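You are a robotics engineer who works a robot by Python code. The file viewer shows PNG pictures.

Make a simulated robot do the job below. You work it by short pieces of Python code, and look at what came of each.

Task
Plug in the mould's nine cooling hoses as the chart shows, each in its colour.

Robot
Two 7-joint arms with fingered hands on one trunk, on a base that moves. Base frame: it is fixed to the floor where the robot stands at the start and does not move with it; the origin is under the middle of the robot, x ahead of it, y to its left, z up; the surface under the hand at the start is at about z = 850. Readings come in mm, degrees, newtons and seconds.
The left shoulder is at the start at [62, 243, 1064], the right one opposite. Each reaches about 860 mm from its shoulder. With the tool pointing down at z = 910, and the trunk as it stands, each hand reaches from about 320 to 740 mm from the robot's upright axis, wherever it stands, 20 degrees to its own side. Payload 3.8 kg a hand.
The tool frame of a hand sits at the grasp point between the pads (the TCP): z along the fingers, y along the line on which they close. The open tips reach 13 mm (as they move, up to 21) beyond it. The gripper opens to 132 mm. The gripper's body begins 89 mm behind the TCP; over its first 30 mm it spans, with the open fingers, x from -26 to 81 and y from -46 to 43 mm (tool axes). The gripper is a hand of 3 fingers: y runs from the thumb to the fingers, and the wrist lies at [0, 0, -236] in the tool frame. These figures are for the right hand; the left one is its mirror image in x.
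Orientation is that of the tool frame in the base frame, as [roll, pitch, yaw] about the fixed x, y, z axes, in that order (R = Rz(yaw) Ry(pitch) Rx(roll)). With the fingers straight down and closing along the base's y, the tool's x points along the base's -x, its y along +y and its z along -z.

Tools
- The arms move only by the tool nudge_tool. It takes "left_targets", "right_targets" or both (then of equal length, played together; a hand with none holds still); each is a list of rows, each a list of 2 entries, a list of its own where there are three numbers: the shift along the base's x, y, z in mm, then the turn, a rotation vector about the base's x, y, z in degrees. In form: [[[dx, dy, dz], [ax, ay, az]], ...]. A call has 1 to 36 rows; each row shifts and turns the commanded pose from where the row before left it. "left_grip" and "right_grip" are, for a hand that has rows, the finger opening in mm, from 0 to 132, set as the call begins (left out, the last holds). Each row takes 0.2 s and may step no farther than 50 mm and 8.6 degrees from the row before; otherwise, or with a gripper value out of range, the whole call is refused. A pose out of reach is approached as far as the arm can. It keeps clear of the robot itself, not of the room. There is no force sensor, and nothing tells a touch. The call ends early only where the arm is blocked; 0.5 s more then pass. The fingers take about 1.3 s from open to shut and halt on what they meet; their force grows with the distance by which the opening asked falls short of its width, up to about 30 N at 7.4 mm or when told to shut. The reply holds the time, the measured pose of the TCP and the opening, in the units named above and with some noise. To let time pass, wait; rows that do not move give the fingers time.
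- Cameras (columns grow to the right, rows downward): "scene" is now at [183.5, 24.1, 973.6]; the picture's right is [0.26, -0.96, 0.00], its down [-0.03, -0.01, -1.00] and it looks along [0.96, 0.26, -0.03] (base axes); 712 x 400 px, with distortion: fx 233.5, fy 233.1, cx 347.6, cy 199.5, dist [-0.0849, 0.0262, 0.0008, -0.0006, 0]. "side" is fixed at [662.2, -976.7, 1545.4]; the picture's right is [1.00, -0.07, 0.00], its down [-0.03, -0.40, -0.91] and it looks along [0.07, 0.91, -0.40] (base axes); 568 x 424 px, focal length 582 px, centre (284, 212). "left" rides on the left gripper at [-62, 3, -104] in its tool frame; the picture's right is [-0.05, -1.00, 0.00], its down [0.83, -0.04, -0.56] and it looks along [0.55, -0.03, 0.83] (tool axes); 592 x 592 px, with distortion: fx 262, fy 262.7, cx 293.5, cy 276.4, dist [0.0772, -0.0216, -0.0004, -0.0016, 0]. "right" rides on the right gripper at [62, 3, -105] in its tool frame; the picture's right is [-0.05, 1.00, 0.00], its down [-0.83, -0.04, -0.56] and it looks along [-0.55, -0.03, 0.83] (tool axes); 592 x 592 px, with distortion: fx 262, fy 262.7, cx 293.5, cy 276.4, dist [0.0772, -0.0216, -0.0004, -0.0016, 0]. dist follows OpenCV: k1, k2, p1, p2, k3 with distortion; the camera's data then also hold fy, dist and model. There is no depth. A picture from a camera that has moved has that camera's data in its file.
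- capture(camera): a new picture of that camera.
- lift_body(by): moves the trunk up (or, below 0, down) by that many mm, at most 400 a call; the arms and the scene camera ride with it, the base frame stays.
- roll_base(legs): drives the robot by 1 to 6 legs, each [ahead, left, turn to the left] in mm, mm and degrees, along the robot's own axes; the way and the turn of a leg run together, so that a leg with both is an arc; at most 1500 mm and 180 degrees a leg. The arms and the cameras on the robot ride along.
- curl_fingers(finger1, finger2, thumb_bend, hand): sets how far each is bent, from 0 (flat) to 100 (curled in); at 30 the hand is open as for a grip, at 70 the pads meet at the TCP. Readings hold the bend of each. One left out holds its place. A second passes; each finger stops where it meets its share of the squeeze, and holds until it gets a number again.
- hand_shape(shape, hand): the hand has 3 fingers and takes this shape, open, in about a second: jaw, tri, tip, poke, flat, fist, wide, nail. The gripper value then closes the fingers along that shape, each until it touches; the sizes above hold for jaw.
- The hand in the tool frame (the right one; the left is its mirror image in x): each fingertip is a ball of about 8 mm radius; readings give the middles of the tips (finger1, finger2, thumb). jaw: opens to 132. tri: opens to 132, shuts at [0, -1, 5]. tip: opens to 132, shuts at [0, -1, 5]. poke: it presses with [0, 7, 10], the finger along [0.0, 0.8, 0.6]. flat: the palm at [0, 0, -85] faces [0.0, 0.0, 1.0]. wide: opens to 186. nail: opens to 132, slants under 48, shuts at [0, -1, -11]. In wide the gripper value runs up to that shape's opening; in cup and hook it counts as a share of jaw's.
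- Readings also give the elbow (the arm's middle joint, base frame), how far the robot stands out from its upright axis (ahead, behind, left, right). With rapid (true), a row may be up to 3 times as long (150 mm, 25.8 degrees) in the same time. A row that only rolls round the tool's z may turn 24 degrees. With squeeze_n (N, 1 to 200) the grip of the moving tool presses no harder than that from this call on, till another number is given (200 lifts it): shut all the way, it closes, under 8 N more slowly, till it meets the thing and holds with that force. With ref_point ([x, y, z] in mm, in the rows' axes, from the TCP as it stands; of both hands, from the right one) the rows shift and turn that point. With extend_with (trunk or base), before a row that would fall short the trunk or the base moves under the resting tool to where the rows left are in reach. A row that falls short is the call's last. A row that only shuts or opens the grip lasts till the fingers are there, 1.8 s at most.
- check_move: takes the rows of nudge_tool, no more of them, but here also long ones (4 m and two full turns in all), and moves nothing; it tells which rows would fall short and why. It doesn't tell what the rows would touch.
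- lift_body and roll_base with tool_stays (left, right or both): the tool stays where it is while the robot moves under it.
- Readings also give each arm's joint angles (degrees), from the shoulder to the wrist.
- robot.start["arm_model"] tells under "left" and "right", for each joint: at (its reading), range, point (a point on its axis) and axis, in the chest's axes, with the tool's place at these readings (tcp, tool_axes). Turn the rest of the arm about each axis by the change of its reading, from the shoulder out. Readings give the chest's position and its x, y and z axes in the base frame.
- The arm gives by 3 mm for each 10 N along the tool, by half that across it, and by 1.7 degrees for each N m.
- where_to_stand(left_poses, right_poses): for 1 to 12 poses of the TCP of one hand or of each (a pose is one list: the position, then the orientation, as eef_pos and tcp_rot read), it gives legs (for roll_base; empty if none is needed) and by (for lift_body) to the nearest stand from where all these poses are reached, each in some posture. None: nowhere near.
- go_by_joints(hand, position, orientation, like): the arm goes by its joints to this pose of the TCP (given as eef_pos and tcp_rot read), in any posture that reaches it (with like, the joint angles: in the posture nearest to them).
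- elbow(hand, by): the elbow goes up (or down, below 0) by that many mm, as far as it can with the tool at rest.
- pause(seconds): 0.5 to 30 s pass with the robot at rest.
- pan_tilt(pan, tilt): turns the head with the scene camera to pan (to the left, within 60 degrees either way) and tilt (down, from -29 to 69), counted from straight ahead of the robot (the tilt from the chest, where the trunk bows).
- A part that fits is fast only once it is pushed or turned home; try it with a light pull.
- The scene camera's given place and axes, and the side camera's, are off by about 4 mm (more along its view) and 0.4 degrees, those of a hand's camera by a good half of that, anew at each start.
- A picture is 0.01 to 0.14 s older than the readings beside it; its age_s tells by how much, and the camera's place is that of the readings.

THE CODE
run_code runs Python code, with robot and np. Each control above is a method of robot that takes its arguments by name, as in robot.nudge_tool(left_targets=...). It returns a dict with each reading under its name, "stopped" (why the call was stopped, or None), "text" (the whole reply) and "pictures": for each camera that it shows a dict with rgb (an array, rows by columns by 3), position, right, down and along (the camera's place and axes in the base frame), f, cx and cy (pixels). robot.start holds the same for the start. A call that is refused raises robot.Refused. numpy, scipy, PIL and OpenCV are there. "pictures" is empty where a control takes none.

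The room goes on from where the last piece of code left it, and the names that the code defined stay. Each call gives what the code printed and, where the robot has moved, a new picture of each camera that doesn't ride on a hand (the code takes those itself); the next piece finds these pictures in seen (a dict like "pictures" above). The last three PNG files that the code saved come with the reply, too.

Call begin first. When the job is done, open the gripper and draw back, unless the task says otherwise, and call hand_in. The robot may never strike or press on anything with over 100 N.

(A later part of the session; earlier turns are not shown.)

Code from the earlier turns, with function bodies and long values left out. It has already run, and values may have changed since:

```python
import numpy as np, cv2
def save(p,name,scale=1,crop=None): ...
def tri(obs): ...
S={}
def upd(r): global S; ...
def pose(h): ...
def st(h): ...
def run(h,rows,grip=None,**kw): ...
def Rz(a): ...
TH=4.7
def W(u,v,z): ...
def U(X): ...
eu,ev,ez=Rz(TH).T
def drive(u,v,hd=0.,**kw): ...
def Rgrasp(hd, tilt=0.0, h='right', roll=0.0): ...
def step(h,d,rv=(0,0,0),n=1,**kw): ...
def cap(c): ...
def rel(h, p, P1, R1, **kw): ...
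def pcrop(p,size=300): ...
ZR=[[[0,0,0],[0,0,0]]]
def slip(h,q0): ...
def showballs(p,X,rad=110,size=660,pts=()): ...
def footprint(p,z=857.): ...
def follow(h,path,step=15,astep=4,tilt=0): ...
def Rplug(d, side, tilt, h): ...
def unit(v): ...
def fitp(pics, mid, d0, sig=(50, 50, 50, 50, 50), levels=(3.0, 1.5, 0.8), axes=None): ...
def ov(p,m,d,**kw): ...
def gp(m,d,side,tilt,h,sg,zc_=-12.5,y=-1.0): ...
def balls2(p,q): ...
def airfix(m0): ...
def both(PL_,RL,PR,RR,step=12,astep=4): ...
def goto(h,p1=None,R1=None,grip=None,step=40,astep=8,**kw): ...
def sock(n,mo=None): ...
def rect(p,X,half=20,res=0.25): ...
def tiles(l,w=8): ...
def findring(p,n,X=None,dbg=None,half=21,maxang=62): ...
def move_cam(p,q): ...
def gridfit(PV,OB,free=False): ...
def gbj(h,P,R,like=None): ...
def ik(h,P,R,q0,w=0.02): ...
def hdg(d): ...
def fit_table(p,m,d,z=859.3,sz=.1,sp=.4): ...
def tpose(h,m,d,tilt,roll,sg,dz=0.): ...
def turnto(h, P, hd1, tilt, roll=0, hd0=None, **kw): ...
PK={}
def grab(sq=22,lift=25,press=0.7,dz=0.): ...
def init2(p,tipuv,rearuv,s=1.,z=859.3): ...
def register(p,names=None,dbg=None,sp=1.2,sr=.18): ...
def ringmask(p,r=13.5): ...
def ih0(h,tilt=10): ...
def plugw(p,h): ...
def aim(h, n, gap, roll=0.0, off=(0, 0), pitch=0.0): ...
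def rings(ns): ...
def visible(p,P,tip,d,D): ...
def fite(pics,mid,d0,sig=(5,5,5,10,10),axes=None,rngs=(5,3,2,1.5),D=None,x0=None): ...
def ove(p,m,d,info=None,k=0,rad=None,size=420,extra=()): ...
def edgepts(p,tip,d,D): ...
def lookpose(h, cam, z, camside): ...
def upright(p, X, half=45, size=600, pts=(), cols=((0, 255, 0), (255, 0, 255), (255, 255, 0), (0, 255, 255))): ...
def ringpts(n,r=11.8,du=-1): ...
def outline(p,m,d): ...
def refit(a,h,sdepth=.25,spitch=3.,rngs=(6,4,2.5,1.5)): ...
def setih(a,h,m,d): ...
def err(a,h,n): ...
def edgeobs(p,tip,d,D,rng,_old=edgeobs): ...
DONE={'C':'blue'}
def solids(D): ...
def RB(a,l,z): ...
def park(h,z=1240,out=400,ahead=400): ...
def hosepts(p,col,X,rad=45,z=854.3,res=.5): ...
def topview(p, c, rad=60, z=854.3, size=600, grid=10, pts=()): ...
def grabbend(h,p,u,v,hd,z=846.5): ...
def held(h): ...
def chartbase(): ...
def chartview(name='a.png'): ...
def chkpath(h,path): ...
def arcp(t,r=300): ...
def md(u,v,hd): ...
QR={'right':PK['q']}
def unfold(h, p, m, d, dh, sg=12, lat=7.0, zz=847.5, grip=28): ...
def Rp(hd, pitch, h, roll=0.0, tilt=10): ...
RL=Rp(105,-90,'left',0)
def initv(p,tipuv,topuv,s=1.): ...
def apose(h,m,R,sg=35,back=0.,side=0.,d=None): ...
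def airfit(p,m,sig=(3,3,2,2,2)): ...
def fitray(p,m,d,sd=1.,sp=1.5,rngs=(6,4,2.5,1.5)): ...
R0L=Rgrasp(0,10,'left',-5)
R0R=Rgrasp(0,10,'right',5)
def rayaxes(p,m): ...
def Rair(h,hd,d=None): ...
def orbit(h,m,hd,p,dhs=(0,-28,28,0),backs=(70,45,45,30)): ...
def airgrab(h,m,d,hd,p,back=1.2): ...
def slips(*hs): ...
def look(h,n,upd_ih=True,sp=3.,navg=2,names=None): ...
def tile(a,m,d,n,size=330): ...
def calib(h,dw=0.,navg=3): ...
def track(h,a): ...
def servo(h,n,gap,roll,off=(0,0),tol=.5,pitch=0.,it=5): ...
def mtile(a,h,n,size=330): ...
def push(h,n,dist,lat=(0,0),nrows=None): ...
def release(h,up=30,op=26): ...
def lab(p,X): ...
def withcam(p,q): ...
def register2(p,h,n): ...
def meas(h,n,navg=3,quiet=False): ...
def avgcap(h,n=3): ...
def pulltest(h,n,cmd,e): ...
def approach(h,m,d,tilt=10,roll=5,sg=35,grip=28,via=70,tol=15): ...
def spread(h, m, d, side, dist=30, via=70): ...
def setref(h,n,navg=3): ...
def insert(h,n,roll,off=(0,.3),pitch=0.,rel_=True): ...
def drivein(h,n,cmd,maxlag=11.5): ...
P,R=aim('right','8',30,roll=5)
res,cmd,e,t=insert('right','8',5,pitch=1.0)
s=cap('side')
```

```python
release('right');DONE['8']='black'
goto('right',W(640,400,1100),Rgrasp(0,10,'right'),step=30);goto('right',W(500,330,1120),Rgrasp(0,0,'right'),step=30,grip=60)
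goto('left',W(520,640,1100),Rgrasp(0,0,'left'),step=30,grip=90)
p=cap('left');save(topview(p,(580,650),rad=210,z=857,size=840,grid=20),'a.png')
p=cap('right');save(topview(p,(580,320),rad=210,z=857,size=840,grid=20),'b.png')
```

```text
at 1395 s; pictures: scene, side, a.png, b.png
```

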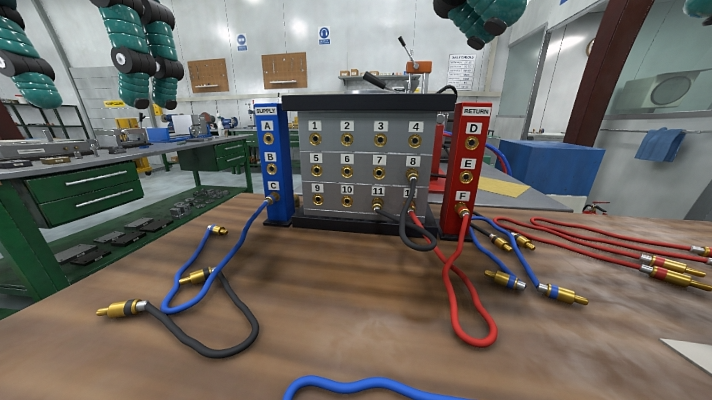

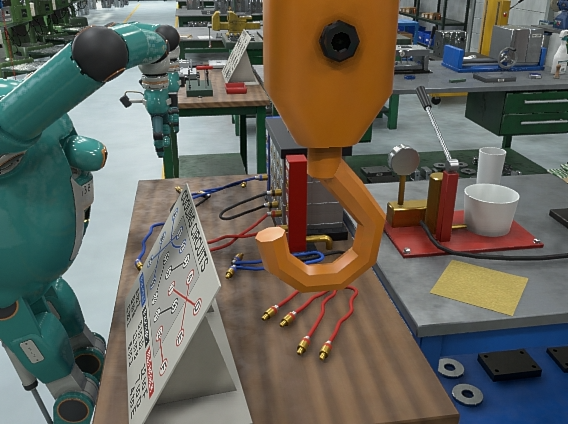

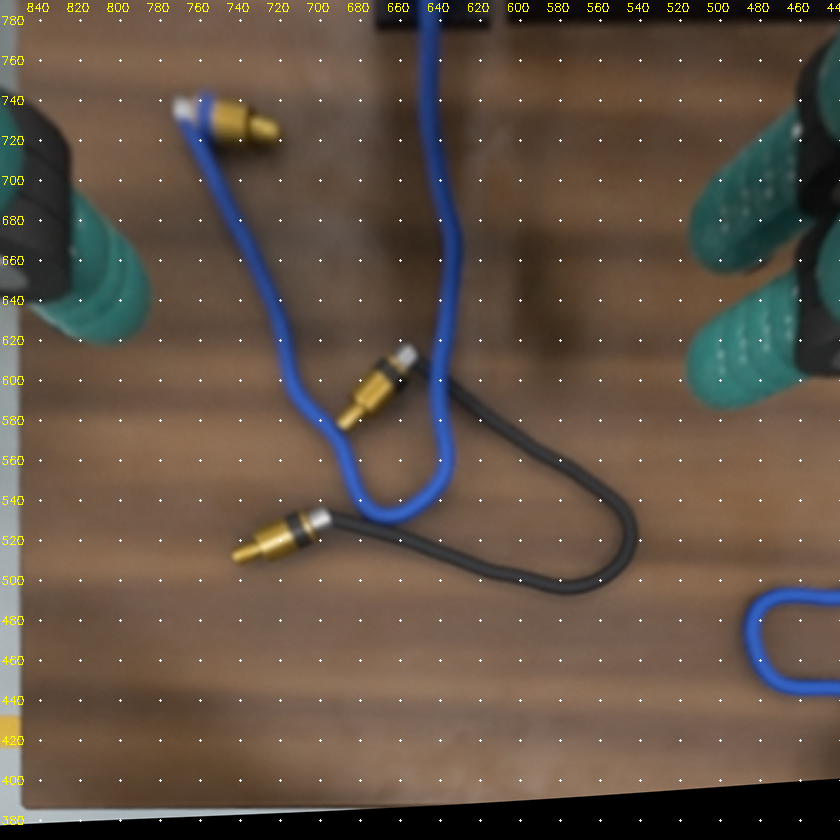

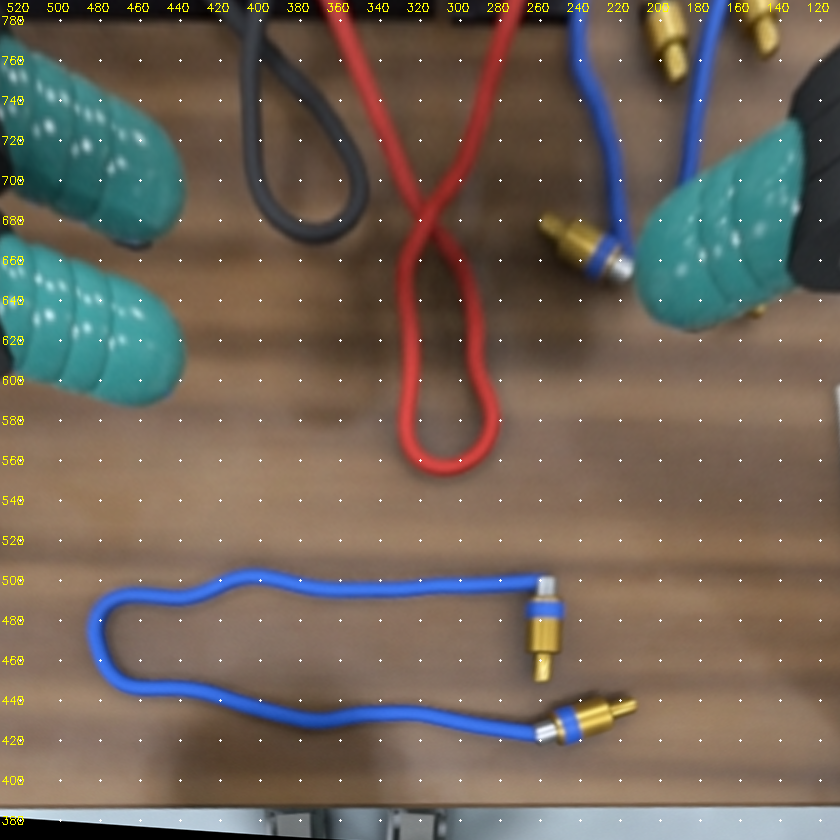

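```python
CHP=dict(FL=np.array([403,100,850.]),FR=np.array([447,-318,850.]),TL=np.array([553,116,1118.]),TR=np.array([597,-302,1118.]),BL=np.array([593,120,850.]),BR=np.array([637,-298,850.]))
def chartpts():
    s=np.linspace(0,1,40)[:,None];c=CHP;out=[]
    for a,b in (('TL','TR'),('FL','TL'),('FR','TR')): out.append(c[a]+(c[b]-c[a])*s)
    for k in (80/420,340/420): a=c['TL']+(c['TR']-c['TL'])*k;b=c['BL']+(c['BR']-c['BL'])*k;out.append(a+(b-a)*s)
    return np.vstack(out)
def clr(h,P=None,R=None,el=None):
    p,R0=pose(h);P=p if P is None else P;R=R0 if R is None else R;el=np.array(S[h+'_elbow']) if el is None else el
    wr=P-236*R[:,2];cam=P+R@np.array([68 if h=='right' else -68,3,-110]);C=chartpts();s=np.linspace(0,1,30)[:,None]
    f=lambda a,b,r:round(float(np.linalg.norm(U(a+(b-a)*s)[:,None]-C[None],axis=2).min()-r))
    return dict(fore=f(el,wr,52),hand=f(wr,P-25*R[:,2],55),cam=f(cam,cam,25))
goto('left',W(540,720,1150),Rgrasp(0,10,'left'),step=35,grip=40)
drive(150,480,0)
turnto('right',W(650,230,1050),-113,10,5,hd0=0,step=30,grip=40);upd(robot.elbow(hand='right',by=60));st('right');print(clr('right'))
m,d=md(643,168,-113);P,R=tpose('right',m,d,10,5,34);goto('right',P+[0,0,110],R,step=20);st('right');print(clr('right'))
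q,e,el=ik('right',P,R,S['right_joint angles']);print(q,U(el),clr('right',P,R,el))
```

```text
base (array([150.55, 477.77]), 0.09999999999999964) [400.0, 280.0, 596.0, 422.0]
right t 1402.8 [ 627.7  281.5 1052.1] [174.9  10.1  70.8] open 40.1 J [ 142.3   47.7 -144.9   90.8  134.9  -63.    57.2] elb [ 388.7  201.5 1421.1]
{'fore': 190, 'hand': 101, 'cam': 208}
right t 1405.1 [630.4 222.7 959. ] [175.   10.2  70.8] open 39.6 J [ 121.    60.2 -129.    93.3  111.2  -63.4   65.1] elb [ 414.4  120.7 1339.2]
{'fore': 82, 'hand': 70, 'cam': 169}
[ 108.94   53.64 -130.71   89.62  105.53  -51.89   69.81] [ 455.25   98.53 1283.18] {'fore': 18, 'hand': 84, 'cam': 203}
at 1405 s; pictures: scene, side
```

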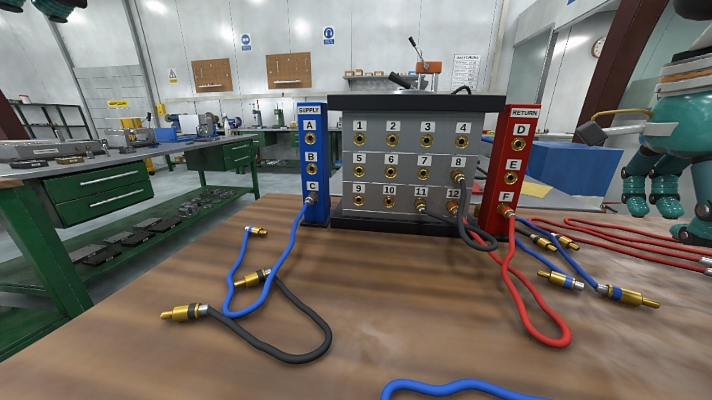

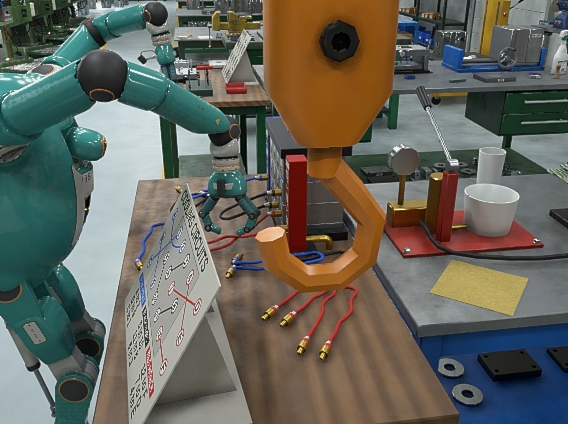

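```python
upd(robot.elbow(hand='right',by=50))
t=approach('right',m,d,sg=34);print(clr('right'));upd(robot.elbow(hand='right',by=70));st('right');print(clr('right'))
if PK: PK['p']=cap('right')
save(np.hstack(t),'a.png',1.4)
```

```text
hi [646.5 177.  859.2] -114.1 0.34
lo [647.6 177.5 859.2] -114.0 0.34
{'fore': 38, 'hand': 88, 'cam': 207}
right t 1409.2 [631.3 229.8 875.7] [175.   10.2  70.3] open 27.3 J [ 119.5   46.2 -145.4   89.9  121.6  -44.6   63.6] elb [ 447.6  183.6 1325.5]
{'fore': 55, 'hand': 88, 'cam': 207}
at 1409 s; pictures: scene, side, a.png
```

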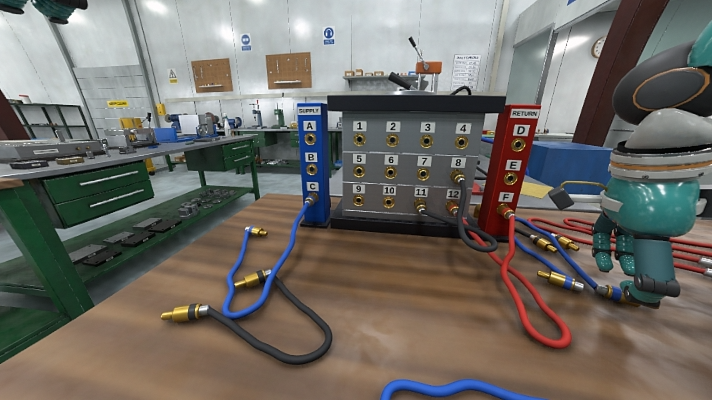

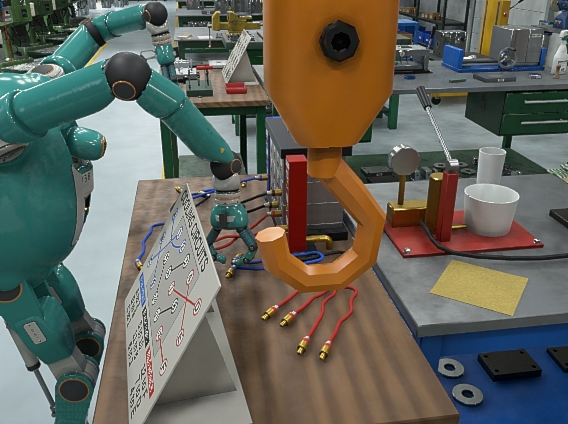

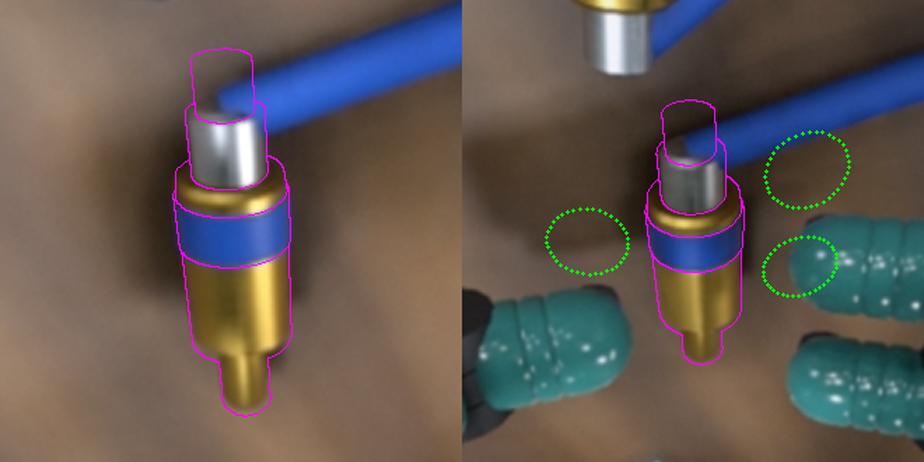

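```python
PK['sg']=34.5;t=grab(sq=23,lift=30);QR['right']=PK['q'];ih0('right');print(clr('right'));save(np.hstack(t),'a.png',1.2)
```

```text
at [645.87 176.31 859.32] -114.5 0.3 z 852.7 852.2
z 848.8 12.3 [[12.0, 8.8, -10.4], [-11.8, 14.8, -11.4], [-0.6, -17.1, -11.9]]
10.4 [[13.3, 10.5, -9.5], [-12.0, 14.7, -11.3], [1.1, -16.0, -12.5]]
{'fore': 44, 'hand': 90, 'cam': 208}
at 1416 s; pictures: scene, side, a.png
```

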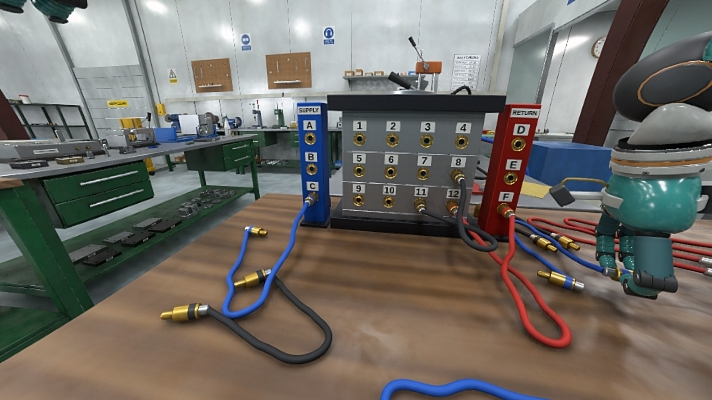

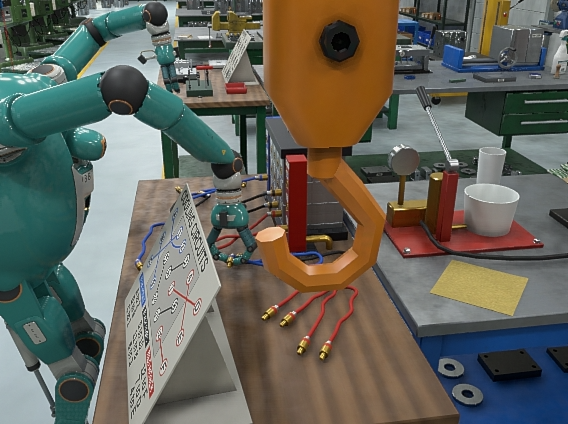

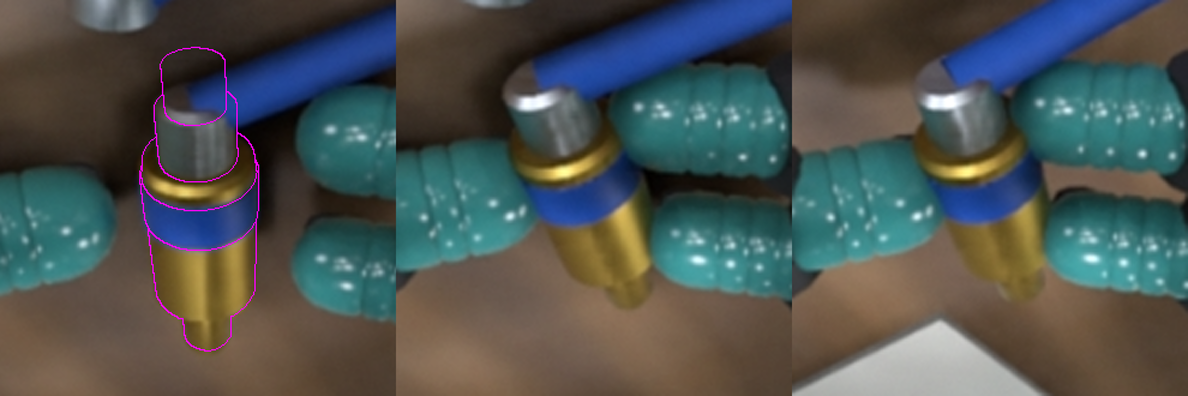

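```python
m,d=md(628,190,-165);P,R=tpose('right',m,d,10,5,33)
goto('right',P+[0,0,30],R,step=8,astep=5);upd(robot.elbow(hand='right',by=60));print(clr('right'));st('right')
goto('right',P+[0,0,3],R,step=7);run('right',ZR,grip=28);step('right',[0,0,40],n=4,grip=36);print(clr('right'))
p=cap('right');m,d,e=fit_table(p,m,d);print(U(m),hdg(d),e);save(ov(p,m,d,size=500,rad=110),'a.png')
```

```text
{'fore': 57, 'hand': 94, 'cam': 192}
right t 1420.3 [611.1 238.  878.3] [174.9  10.1  19.1] open 10.3 J [ 118.7   45.4 -145.6   85.4  135.4  -51.7  102.8] elb [ 447.8  185.9 1322.5]
{'fore': 50, 'hand': 91, 'cam': 193}
[629.06 192.5  859.16] -156.09620969527083 0.4410694566974043
at 1424 s; pictures: scene, side, a.png
```

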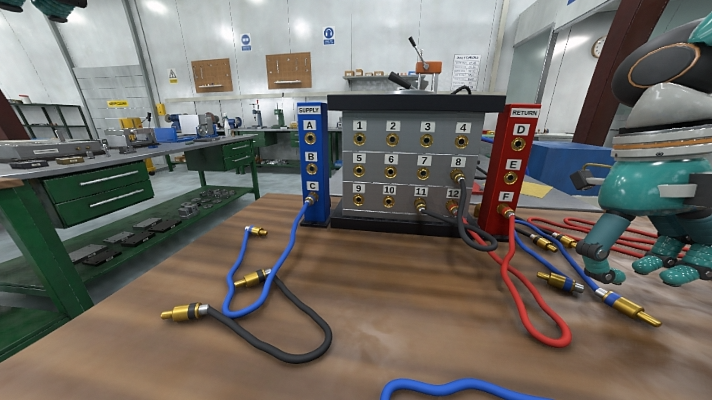

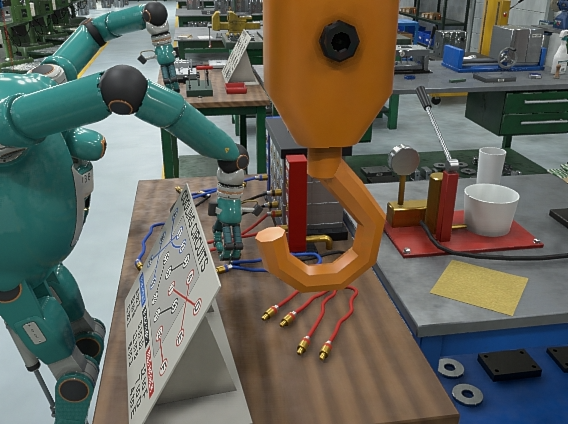

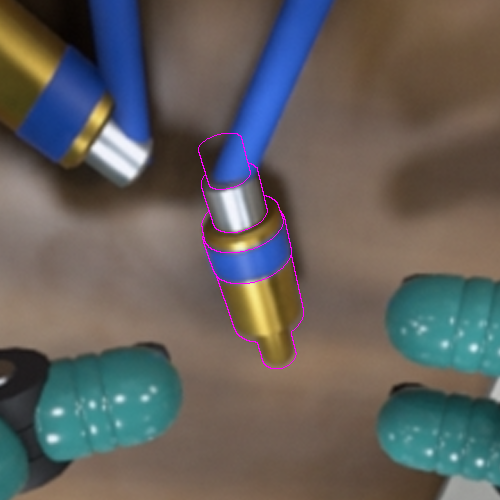

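```python
t=approach('right',m,d,via=45);upd(robot.elbow(hand='right',by=50));print(clr('right'))
if PK: PK['p']=cap('right');t+=grab(sq=23,lift=30);QR['right']=PK['q'];ih0('right')
save(tiles(t,5),'a.png')
```

```text
hi [629.1 192.8 859.2] -155.8 0.43
lo [628.  192.5 859.1] -155.9 0.4
{'fore': 61, 'hand': 99, 'cam': 203}
at [629.12 193.53 858.99] -155.9 0.42 z 850.1 850.2
z 851.3 9.8 [[11.7, 11.7, -10.7], [-12.2, 13.6, -11.0], [0.1, -15.3, -12.0]]
8.7 [[11.7, 11.7, -10.7], [-11.6, 13.2, -10.1], [0.1, -15.3, -12.0]]
at 1434 s; pictures: scene, side, a.png
```

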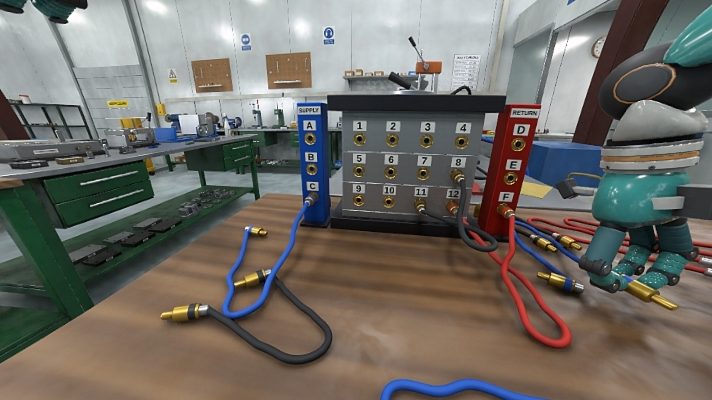

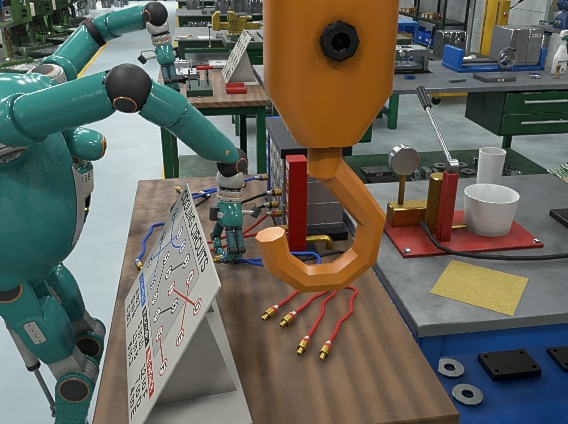

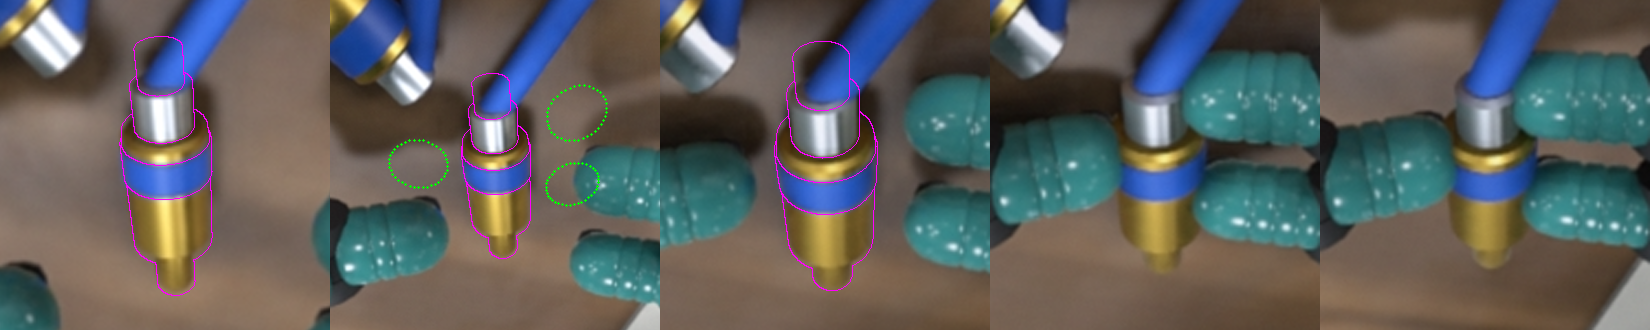

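```python
for P,R,s_ in [(W(650,195,1060),Rp(-150,0,'right',5),12),(W(655,195,1200),Rp(-80,10,'right',5),10),(W(650,195,1330),Rp(-10,40,'right',5),9),(W(640,210,1490),Rp(10,70,'right',5),7)]:
    goto('right',P,R,step=s_,astep=5);slips('right')
s=cap('side');save(s,'a.png',2,(100,0,380,300));st('right')
```

```text
right slip [ 0.3 -0.1] 1.0 8.6
   right slip [-0.1 -0.3] 0.9 8.6
   right slip [ 0.4 -0.6] 0.86 8.6
   right slip [0.6 0.3] 0.82 8.6
right t 1450.2 [ 619.8  261.  1489.2] [ 169.    79.7 -171.4] open 8.6 J [149.5  96.8 -92.7 107.9  87.7 -52.  -48.5] elb [ 240.6  -10.1 1368. ]
at 1450 s; pictures: scene, side, a.png
```

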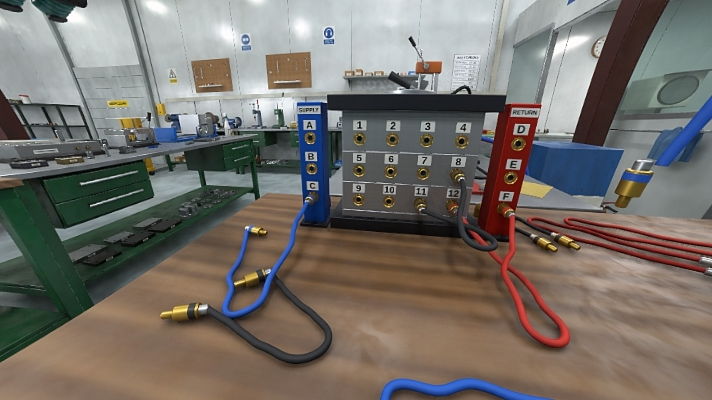

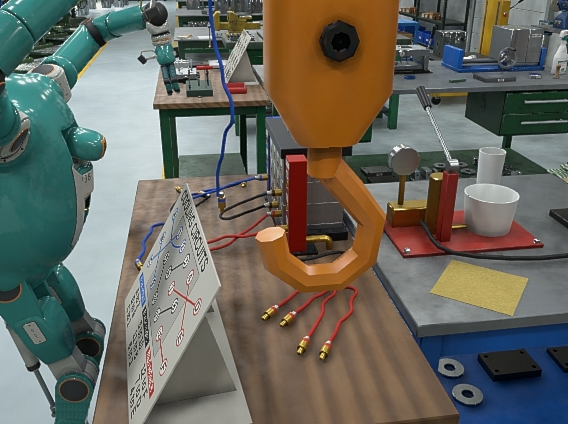

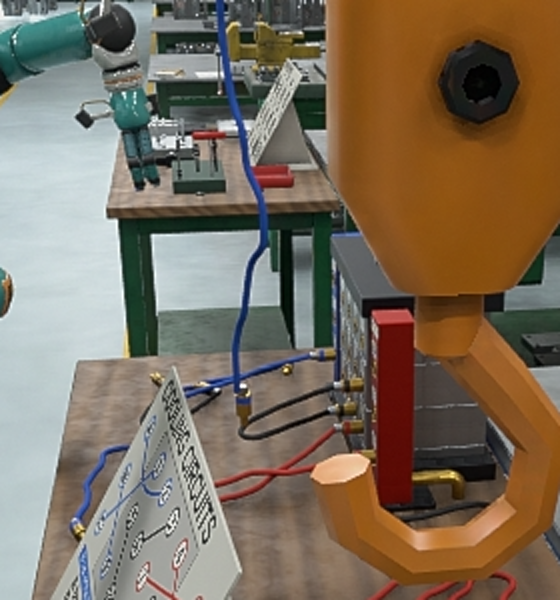

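```python
def standby(h,P,R,wait=25):
    goto(h,P+[0,0,65]+(-10*eu+10*ev*(1 if h=='left' else -1)),Rp(60*(1 if h=='left' else -1),-40,h),step=30,grip=40);goto(h,P,R,step=25);upd(robot.pause(seconds=wait))
    p=cap(h);c=cap('scene');save(np.hstack([cv2.resize(c['rgb'][0:296,208:504],(592,592),interpolation=cv2.INTER_CUBIC),cv2.resize(p['rgb'][0:296,148:444],(592,592),interpolation=cv2.INTER_CUBIC)]),'b.png');return c,p
def tri2(c,p,a,b):
    m,r_=tri([(c,208+a[0]/2,a[1]/2),(p,148+(b[0]-592)/2,b[1]/2)]);print('tri',U(m).round(1),r_);return m
goto('right',W(590,400,1510),Rp(25,75,'right',5),step=8,astep=4)
drive(150,550,0);goto('right',W(590,550,1510),Rp(30,75,'right',5),step=7,astep=4);slips('right')
c,p=standby('left',W(555,690,1035),RL);st('left')
```

```text
base (array([150.09, 549.05]), 0.0) [456.0, 280.0, 597.0, 521.0]
   right slip [ 0.7 -0.1] 0.82 8.6
left t 1493.5 [ 494.9  735.6 1032. ] [-179.8   80.2  110.2] open 39.3 J [ 32.2  81.4 -39.8 118.9 165.  -30.3  -4.5] elb [ 168.6 1114.3 1138. ]
at 1494 s; pictures: scene, side, b.png
```

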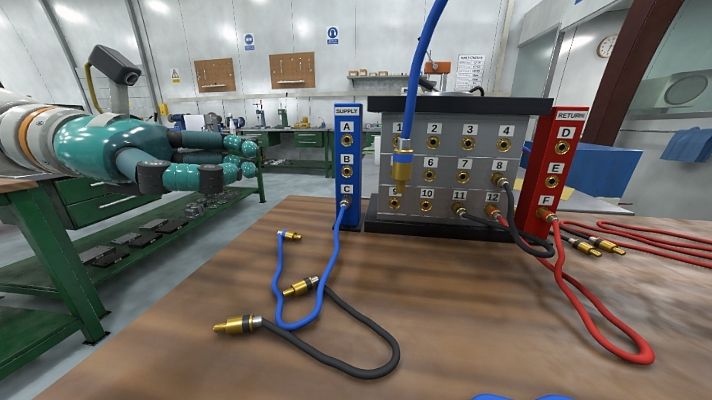

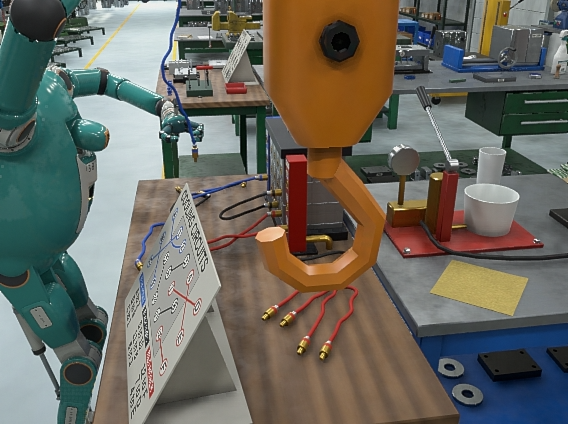

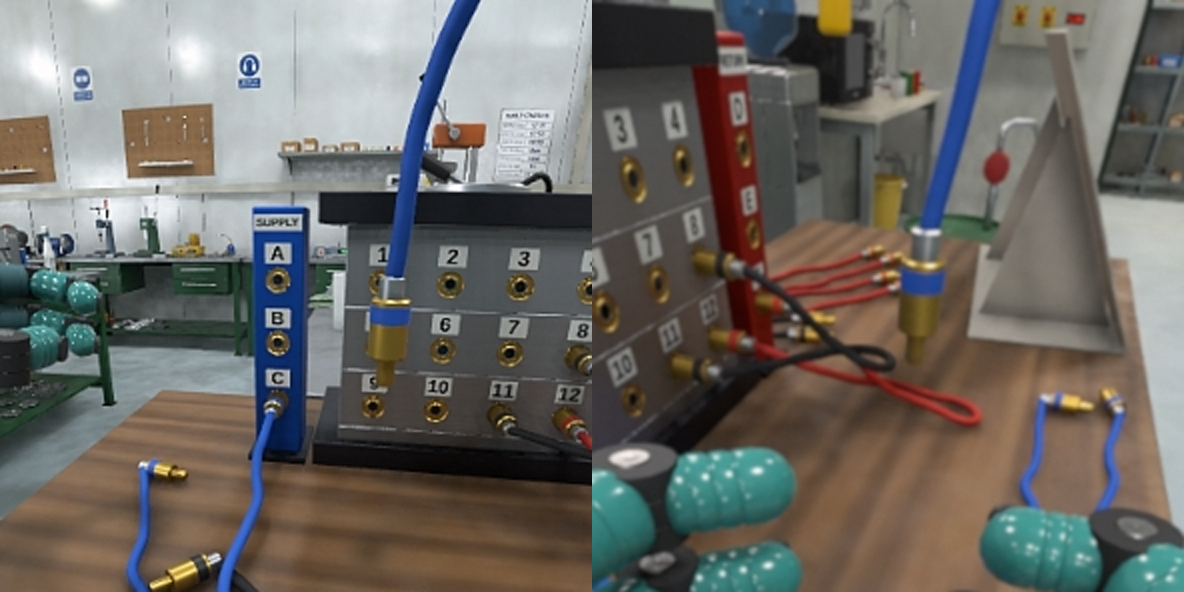

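```python
def airgrab(h,m,d,hd,p,back=1.3,tilt=10,sg=35):
    R=Rplug(d,Rz(TH+hd)@np.array([1.,0,0]),tilt,h);P=apose(h,m,R,sg=sg,back=back,d=d);rel(h,p,P,R,step=10,grip=30)
    for it in range(6):
        p=avgcap(h,3);p['tp']=(p['tp']+p['rp'])/2;e=p['tR'].T@(P-p['tp']);print('pose err',e.round(1))
        good=abs(e[2])<.75 and abs(e[0])<1.3 and abs(e[1])<2
        if good: break
        rel(h,p,p['tp']+.8*(P-p['tp']),R)
    m2,d2,i=fitray(p,m,d,sd=.2);print('seen',(p['tR'].T@(m2-p['tp'])).round(1),(p['tR'].T@d2).round(3),i['n']);t=[pcrop(p,300)]
    if np.linalg.norm(m2-m)>4 or not good: print('NOT GRABBED');return t
    run(h,ZR,grip=0,squeeze_n=12);upd(robot.pause(seconds=1.5));t.append(pcrop(cap(h),300));print(S[h+'_opening'],S[h+'_fingertips'])
    run(h,ZR,grip=0,squeeze_n=22);upd(robot.pause(seconds=1));q=cap(h);QR[h]=q;t.append(pcrop(q,300));print(S[h+'_opening'],S[h+'_fingertips'])
    upd(robot.pause(seconds=2));q,w,cc=slip(h,QR[h]);print('creep',w,cc,S[h+'_opening']);t.append(pcrop(q,300));ih0(h,tilt);return t
m=tri2(c,p,(389,331),(921,297))
m,d,p,t=orbit('left',m,105,p)
if m is not None: t=t[4:]+airgrab('left',m,d,105,p)
save(tiles(t,4),'a.png',1.0)
```

```text
tri [ 576.4  553.  1036.2] [0.5, 0.5]
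0 70 [ 577.3  551.9 1037.9] [ 0.6 -0.3] 0.55 0.52 66 True
-28 45 [ 577.7  551.  1037.6] [ 0.2 -0.4] 0.65 0.5 81 True
28 45 [ 578.8  551.1 1037.5] [0.4 0.5] 0.56 0.54 65 True
0 30 [ 577.1  551.4 1037.4] [ 0.4 -0. ] 0.62 0.51 71 True
rays [ 577.5  552.  1038.1]
all [ 577.6  551.6 1038. ] [ 0.9 -0.6] 0.65 279
pose err [-0.3 -1.5  0.4]
seen [ 5.  -1.4 -8.3] [ 0.99 -0.01  0.15] 73
8.8 [[-12.4, 9.3, -10.3], [12.0, 11.5, -10.9], [0.2, -17.0, -11.9]]
7.8 [[-12.5, 9.4, -8.5], [12.0, 10.9, -11.0], [0.2, -17.0, -11.9]]
creep [-0.11 -0.13] 0.9988661645206364 7.6
at 1514 s; pictures: scene, side, a.png
```

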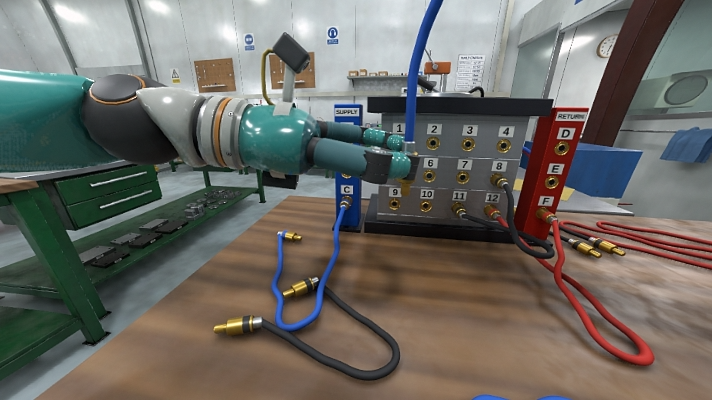

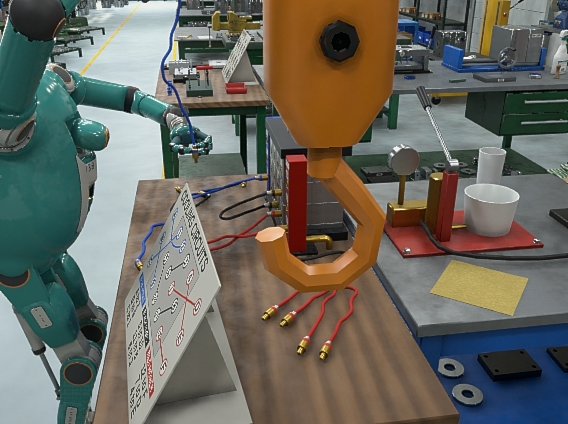

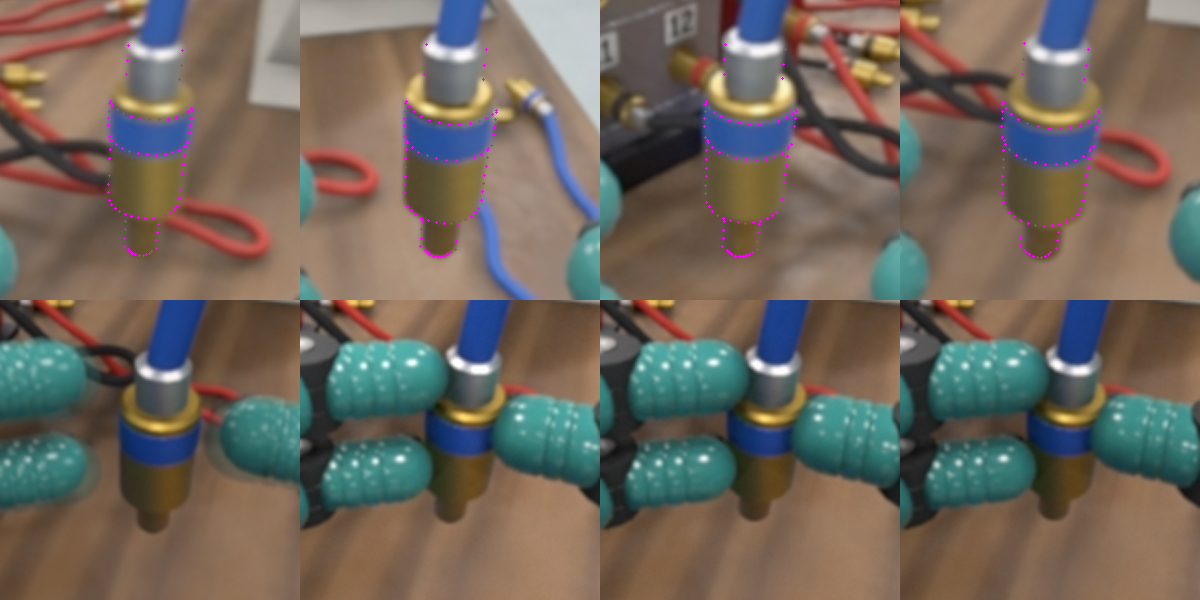

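```python
goto('right',W(590,440,1450),Rp(20,60,'right',5),step=14,astep=5)
goto('right',W(600,320,1310),Rp(10,35,'right',5),step=14,astep=5);slips()
print(both(W(580,600,1120),None,W(610,300,1200),Rp(0,15,'right',5),step=14));slips();s=cap('side');t=[s['rgb'][20:260,100:330]]
print(both(W(595,610,1130),Rp(75,-45,'left'),W(610,330,1190),R0R,step=14,astep=5));slips()
print(both(W(620,640,1140),R0L,W(620,440,1150),R0R,step=14,astep=5));slips();t.append(cap('side')['rgb'][20:260,100:330])
save(np.hstack(t),'a.png',2.5);save(np.hstack([pcrop(cap('left')),pcrop(cap('right'))]),'b.png');st('left');st('right')
```

```text
left slip [0.5 0.1] 0.99 7.5   right slip [ 0.1 -1. ] 0.93 8.6
True
   left slip [-0.  0.] 0.97 7.5   right slip [ 0.1 -0. ] 0.82 8.6
True
   left slip [9. 9.] 0 0.0   right slip [-0.  -0.8] 0.93 8.6
True
   left slip [9. 9.] 0 0.0   right slip [-0.3 -0.7] 0.87 8.6
left t 1529.1 [ 564.9  689.5 1141.5] [174.7  -9.8   5.9] open 0.0 J [101.9  52.  -60.5  96.8  98.3 -97.3 -20.3] elb [ 382.7  953.3 1285.5]
right t 1529.1 [ 579.5  489.8 1150.2] [ 175.1   10.2 -176.3] open 8.6 J [128.9  59.1 -99.2  98.2 117.8 -75.1 -29.6] elb [ 384.6  209.8 1393.7]
at 1530 s; pictures: scene, side, a.png, b.png
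```

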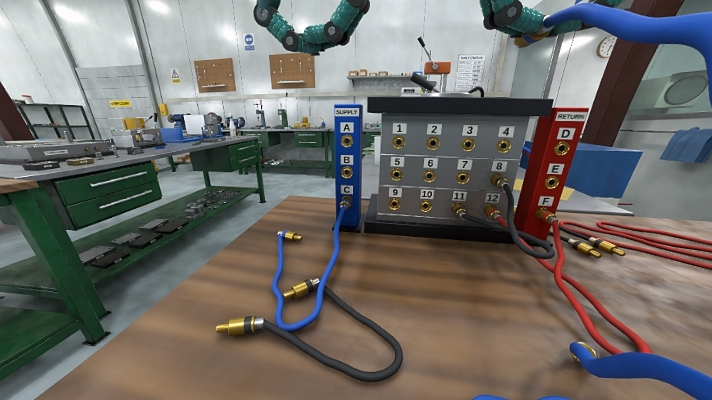

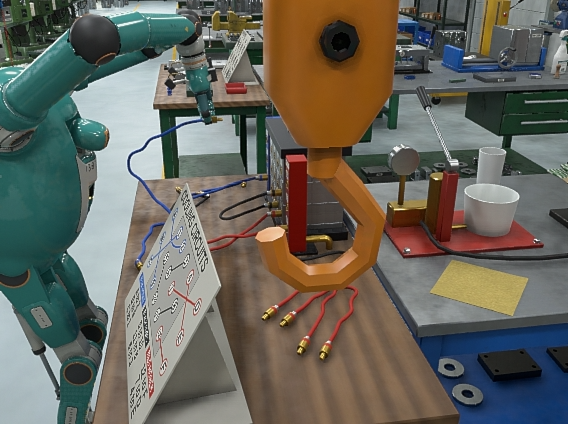

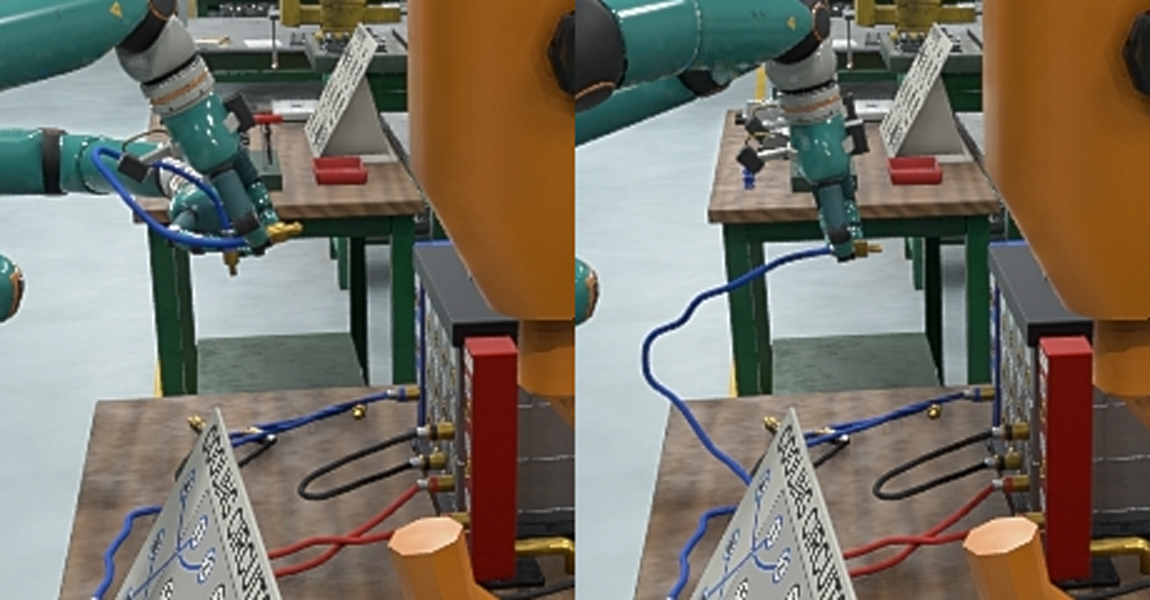

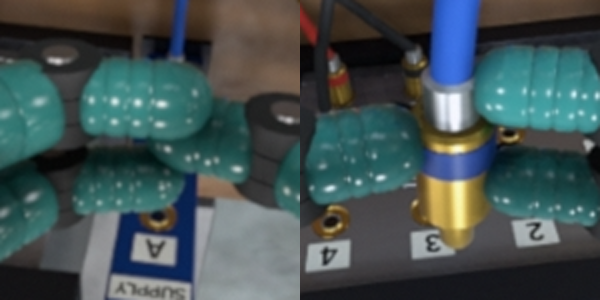

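```python
run('left',ZR,grip=40);goto('left',W(540,760,1140),R0L,step=30)
for P,R,s_ in [(W(590,430,1280),Rp(15,45,'right',5),10),(W(585,430,1400),Rp(25,70,'right',5),7),(W(590,550,1510),Rp(30,75,'right',5),7)]:
    goto('right',P,R,step=s_,astep=5);slips('right')
c,p=standby('left',W(555,690,1035),RL);st('left')
```

```text
right slip [ 0.1 -1. ] 0.94 8.6
   right slip [ 0.1 -0.4] 0.81 8.6
   right slip [-0.  -0.9] 0.81 8.6
left t 1578.2 [ 496.6  733.1 1034.7] [179.1  79.6 108.8] open 39.6 J [ 28.3  77.6 -32.9 118.4 154.1 -32.1   5.5] elb [ 169.6 1110.1 1113.1]
at 1578 s; pictures: scene, side, b.png
```

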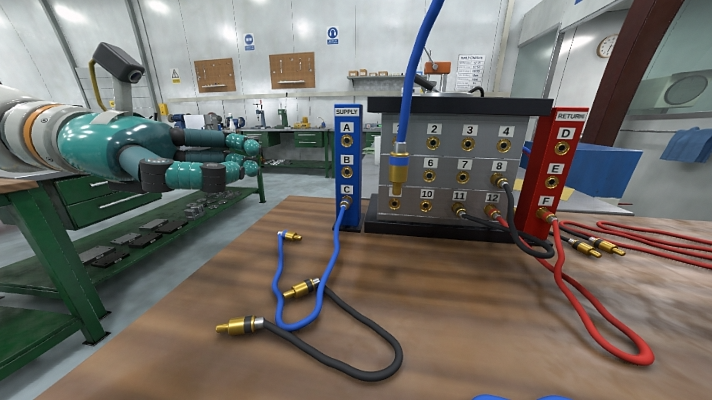

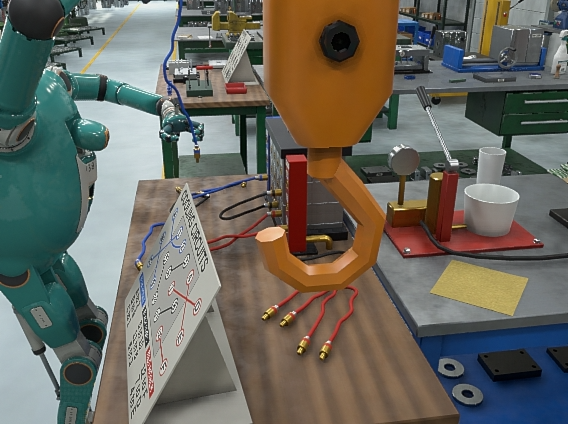

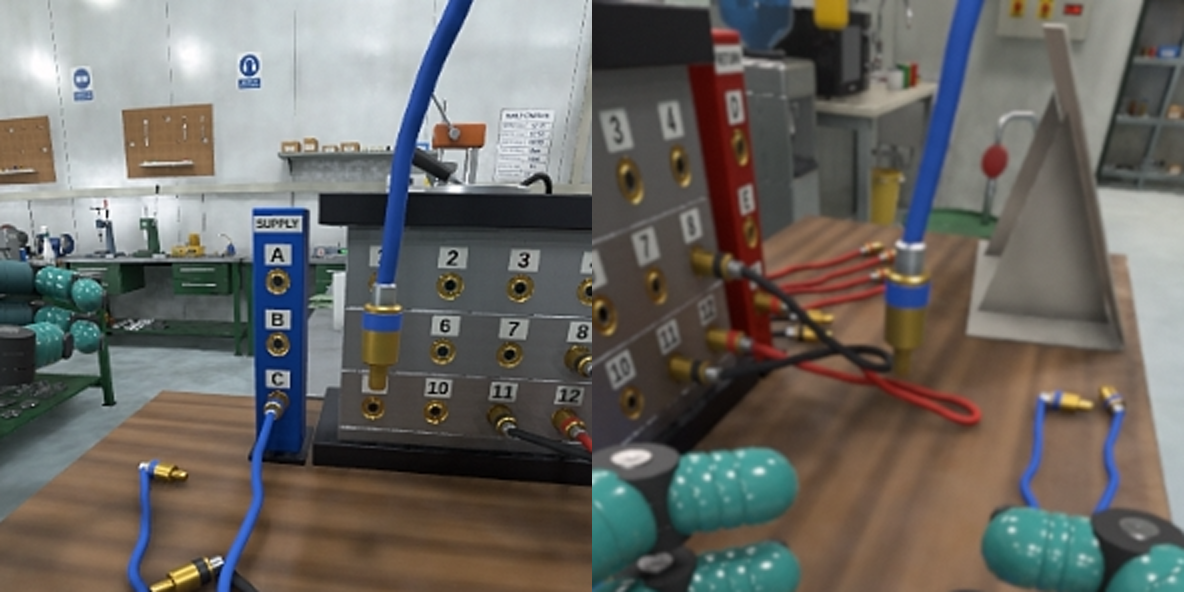

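```python
m=tri2(c,p,(381,336),(906,311))
m,d,p,t=orbit('left',m,105,p)
if m is not None: t=t[4:]+airgrab('left',m,d,105,p,back=.5,sg=33.5)
save(tiles(t,4),'a.png',1.0)
```

```text
tri [ 582.1  556.4 1033.4] [0.6, 0.6]
0 70 [ 582.5  555.6 1034.1] [0.6 0.3] 0.51 0.53 69 True
-28 45 [ 582.3  554.5 1034.7] [0.1 0. ] 0.6 0.47 81 True
28 45 [ 582.2  554.5 1033.8] [0.5 0.7] 0.57 0.5 63 True
0 30 [ 582.6  553.2 1034.6] [0.5 0.5] 0.64 0.52 68 True
rays [ 582.4  554.1 1034.1]
all [ 582.3  554.1 1033.9] [0.4 0.8] 0.69 278
pose err [-0.7  0.1 -0.4]
seen [  3.1  -1.3 -10.2] [0.99 0.   0.16] 75
11.6 [[-11.5, 14.5, -11.3], [12.2, 13.1, -11.3], [-0.3, -16.0, -11.9]]
10.4 [[-12.3, 12.8, -11.1], [12.0, 12.3, -11.4], [0.0, -14.0, -11.2]]
creep [-0.01 -0.01] 0.999493218899479 10.4
at 1598 s; pictures: scene, side, a.png
```

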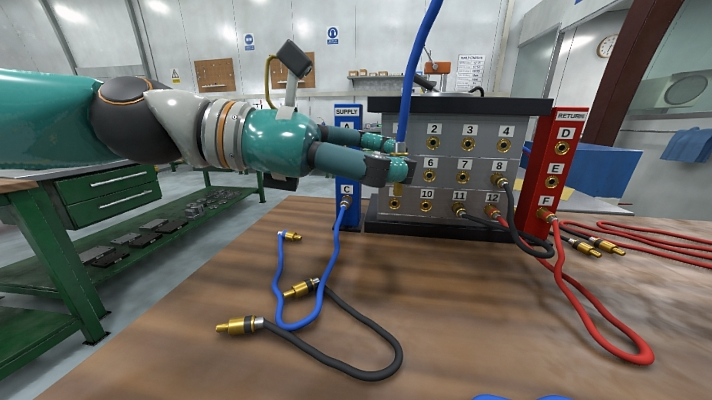

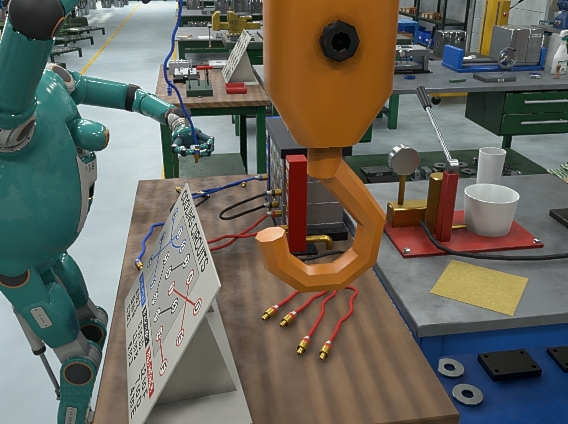

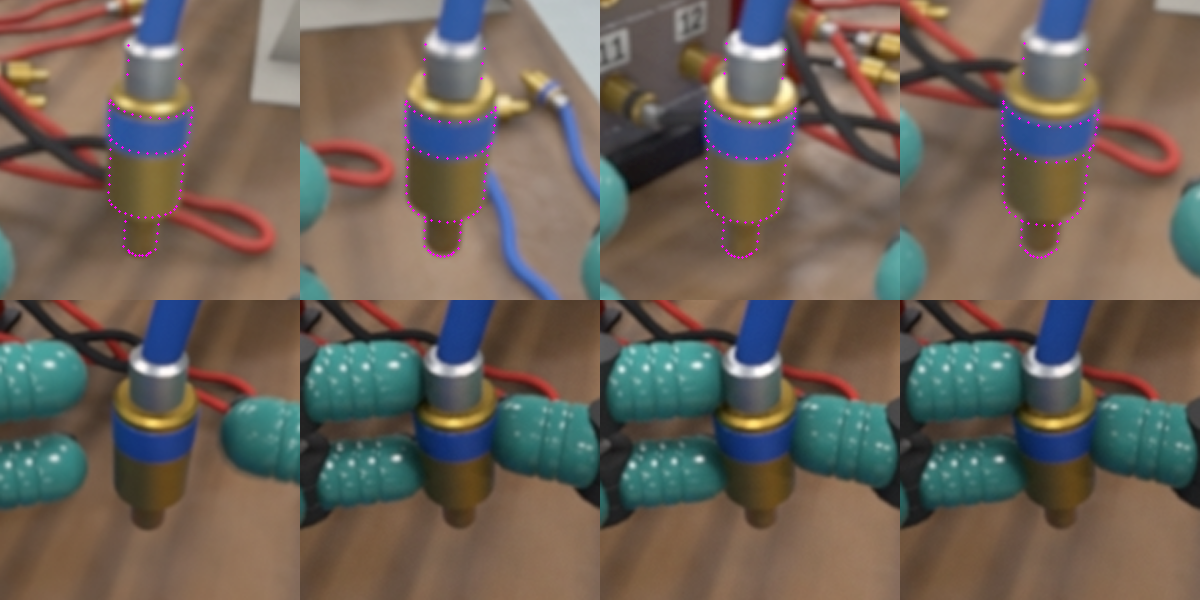

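```python
def stages(path,step=14,astep=4):
    for PL_,RL_,PR_,RR_ in path:
        ok=both(PL_,RL_,PR_,RR_,step=step,astep=astep);slips()
        if not ok or min(S['left_opening'],S['right_opening'])<5: print('STOP');return False
    return True
path=[(W(585,610,1070),Rp(95,-65,'left'),W(592,440,1470),Rp(-10,65,'right',5)),
      (W(590,670,1110),Rp(85,-35,'left'),W(598,350,1360),Rp(-40,45,'right',5)),
      (W(600,690,1150),Rp(65,0,'left',-5),W(605,310,1190),Rp(-55,10,'right',5))]
ok=stages(path);s=cap('side');t=[s['rgb'][20:260,100:330]]
if ok: ok=stages([(W(640,660,1110),Rp(30,5,'left',-5),W(640,420,1110),Rp(-25,5,'right',5))]);t.append(cap('side')['rgb'][20:260,100:330])
save(np.hstack(t),'a.png',2.5);save(np.hstack([pcrop(cap('left')),pcrop(cap('right'))]),'b.png');st('left');st('right')
```

```text
left slip [-0.4  0.1] 0.93 10.3   right slip [ 0.4 -0.5] 0.79 8.6
   left slip [-0.5  0.9] 0.92 10.4   right slip [-1.1 -1.7] 0.9 8.6
   left slip [-0.8  0.6] 0.9 10.3   right slip [-0.5 -3.5] 0.92 8.3
   left slip [-0.4  0.7] 0.92 10.2   right slip [-0.4 -3.7] 0.76 8.2
left t 1611.5 [ 584.2  708.9 1110.9] [174.9 -15.1  35.5] open 10.2 J [106.5  52.8 -72.5  99.6  92.6 -93.   10.1] elb [ 377.9  952.9 1303.5]
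right t 1611.5 [ 604.7  472.3 1110. ] [174.8  14.9 158.6] open 8.2 J [119.9  58.4 -92.4 101.8 102.1 -78.5   1.7] elb [ 407.3  204.1 1359.2]
at 1611 s; pictures: scene, side, a.png, b.png
```

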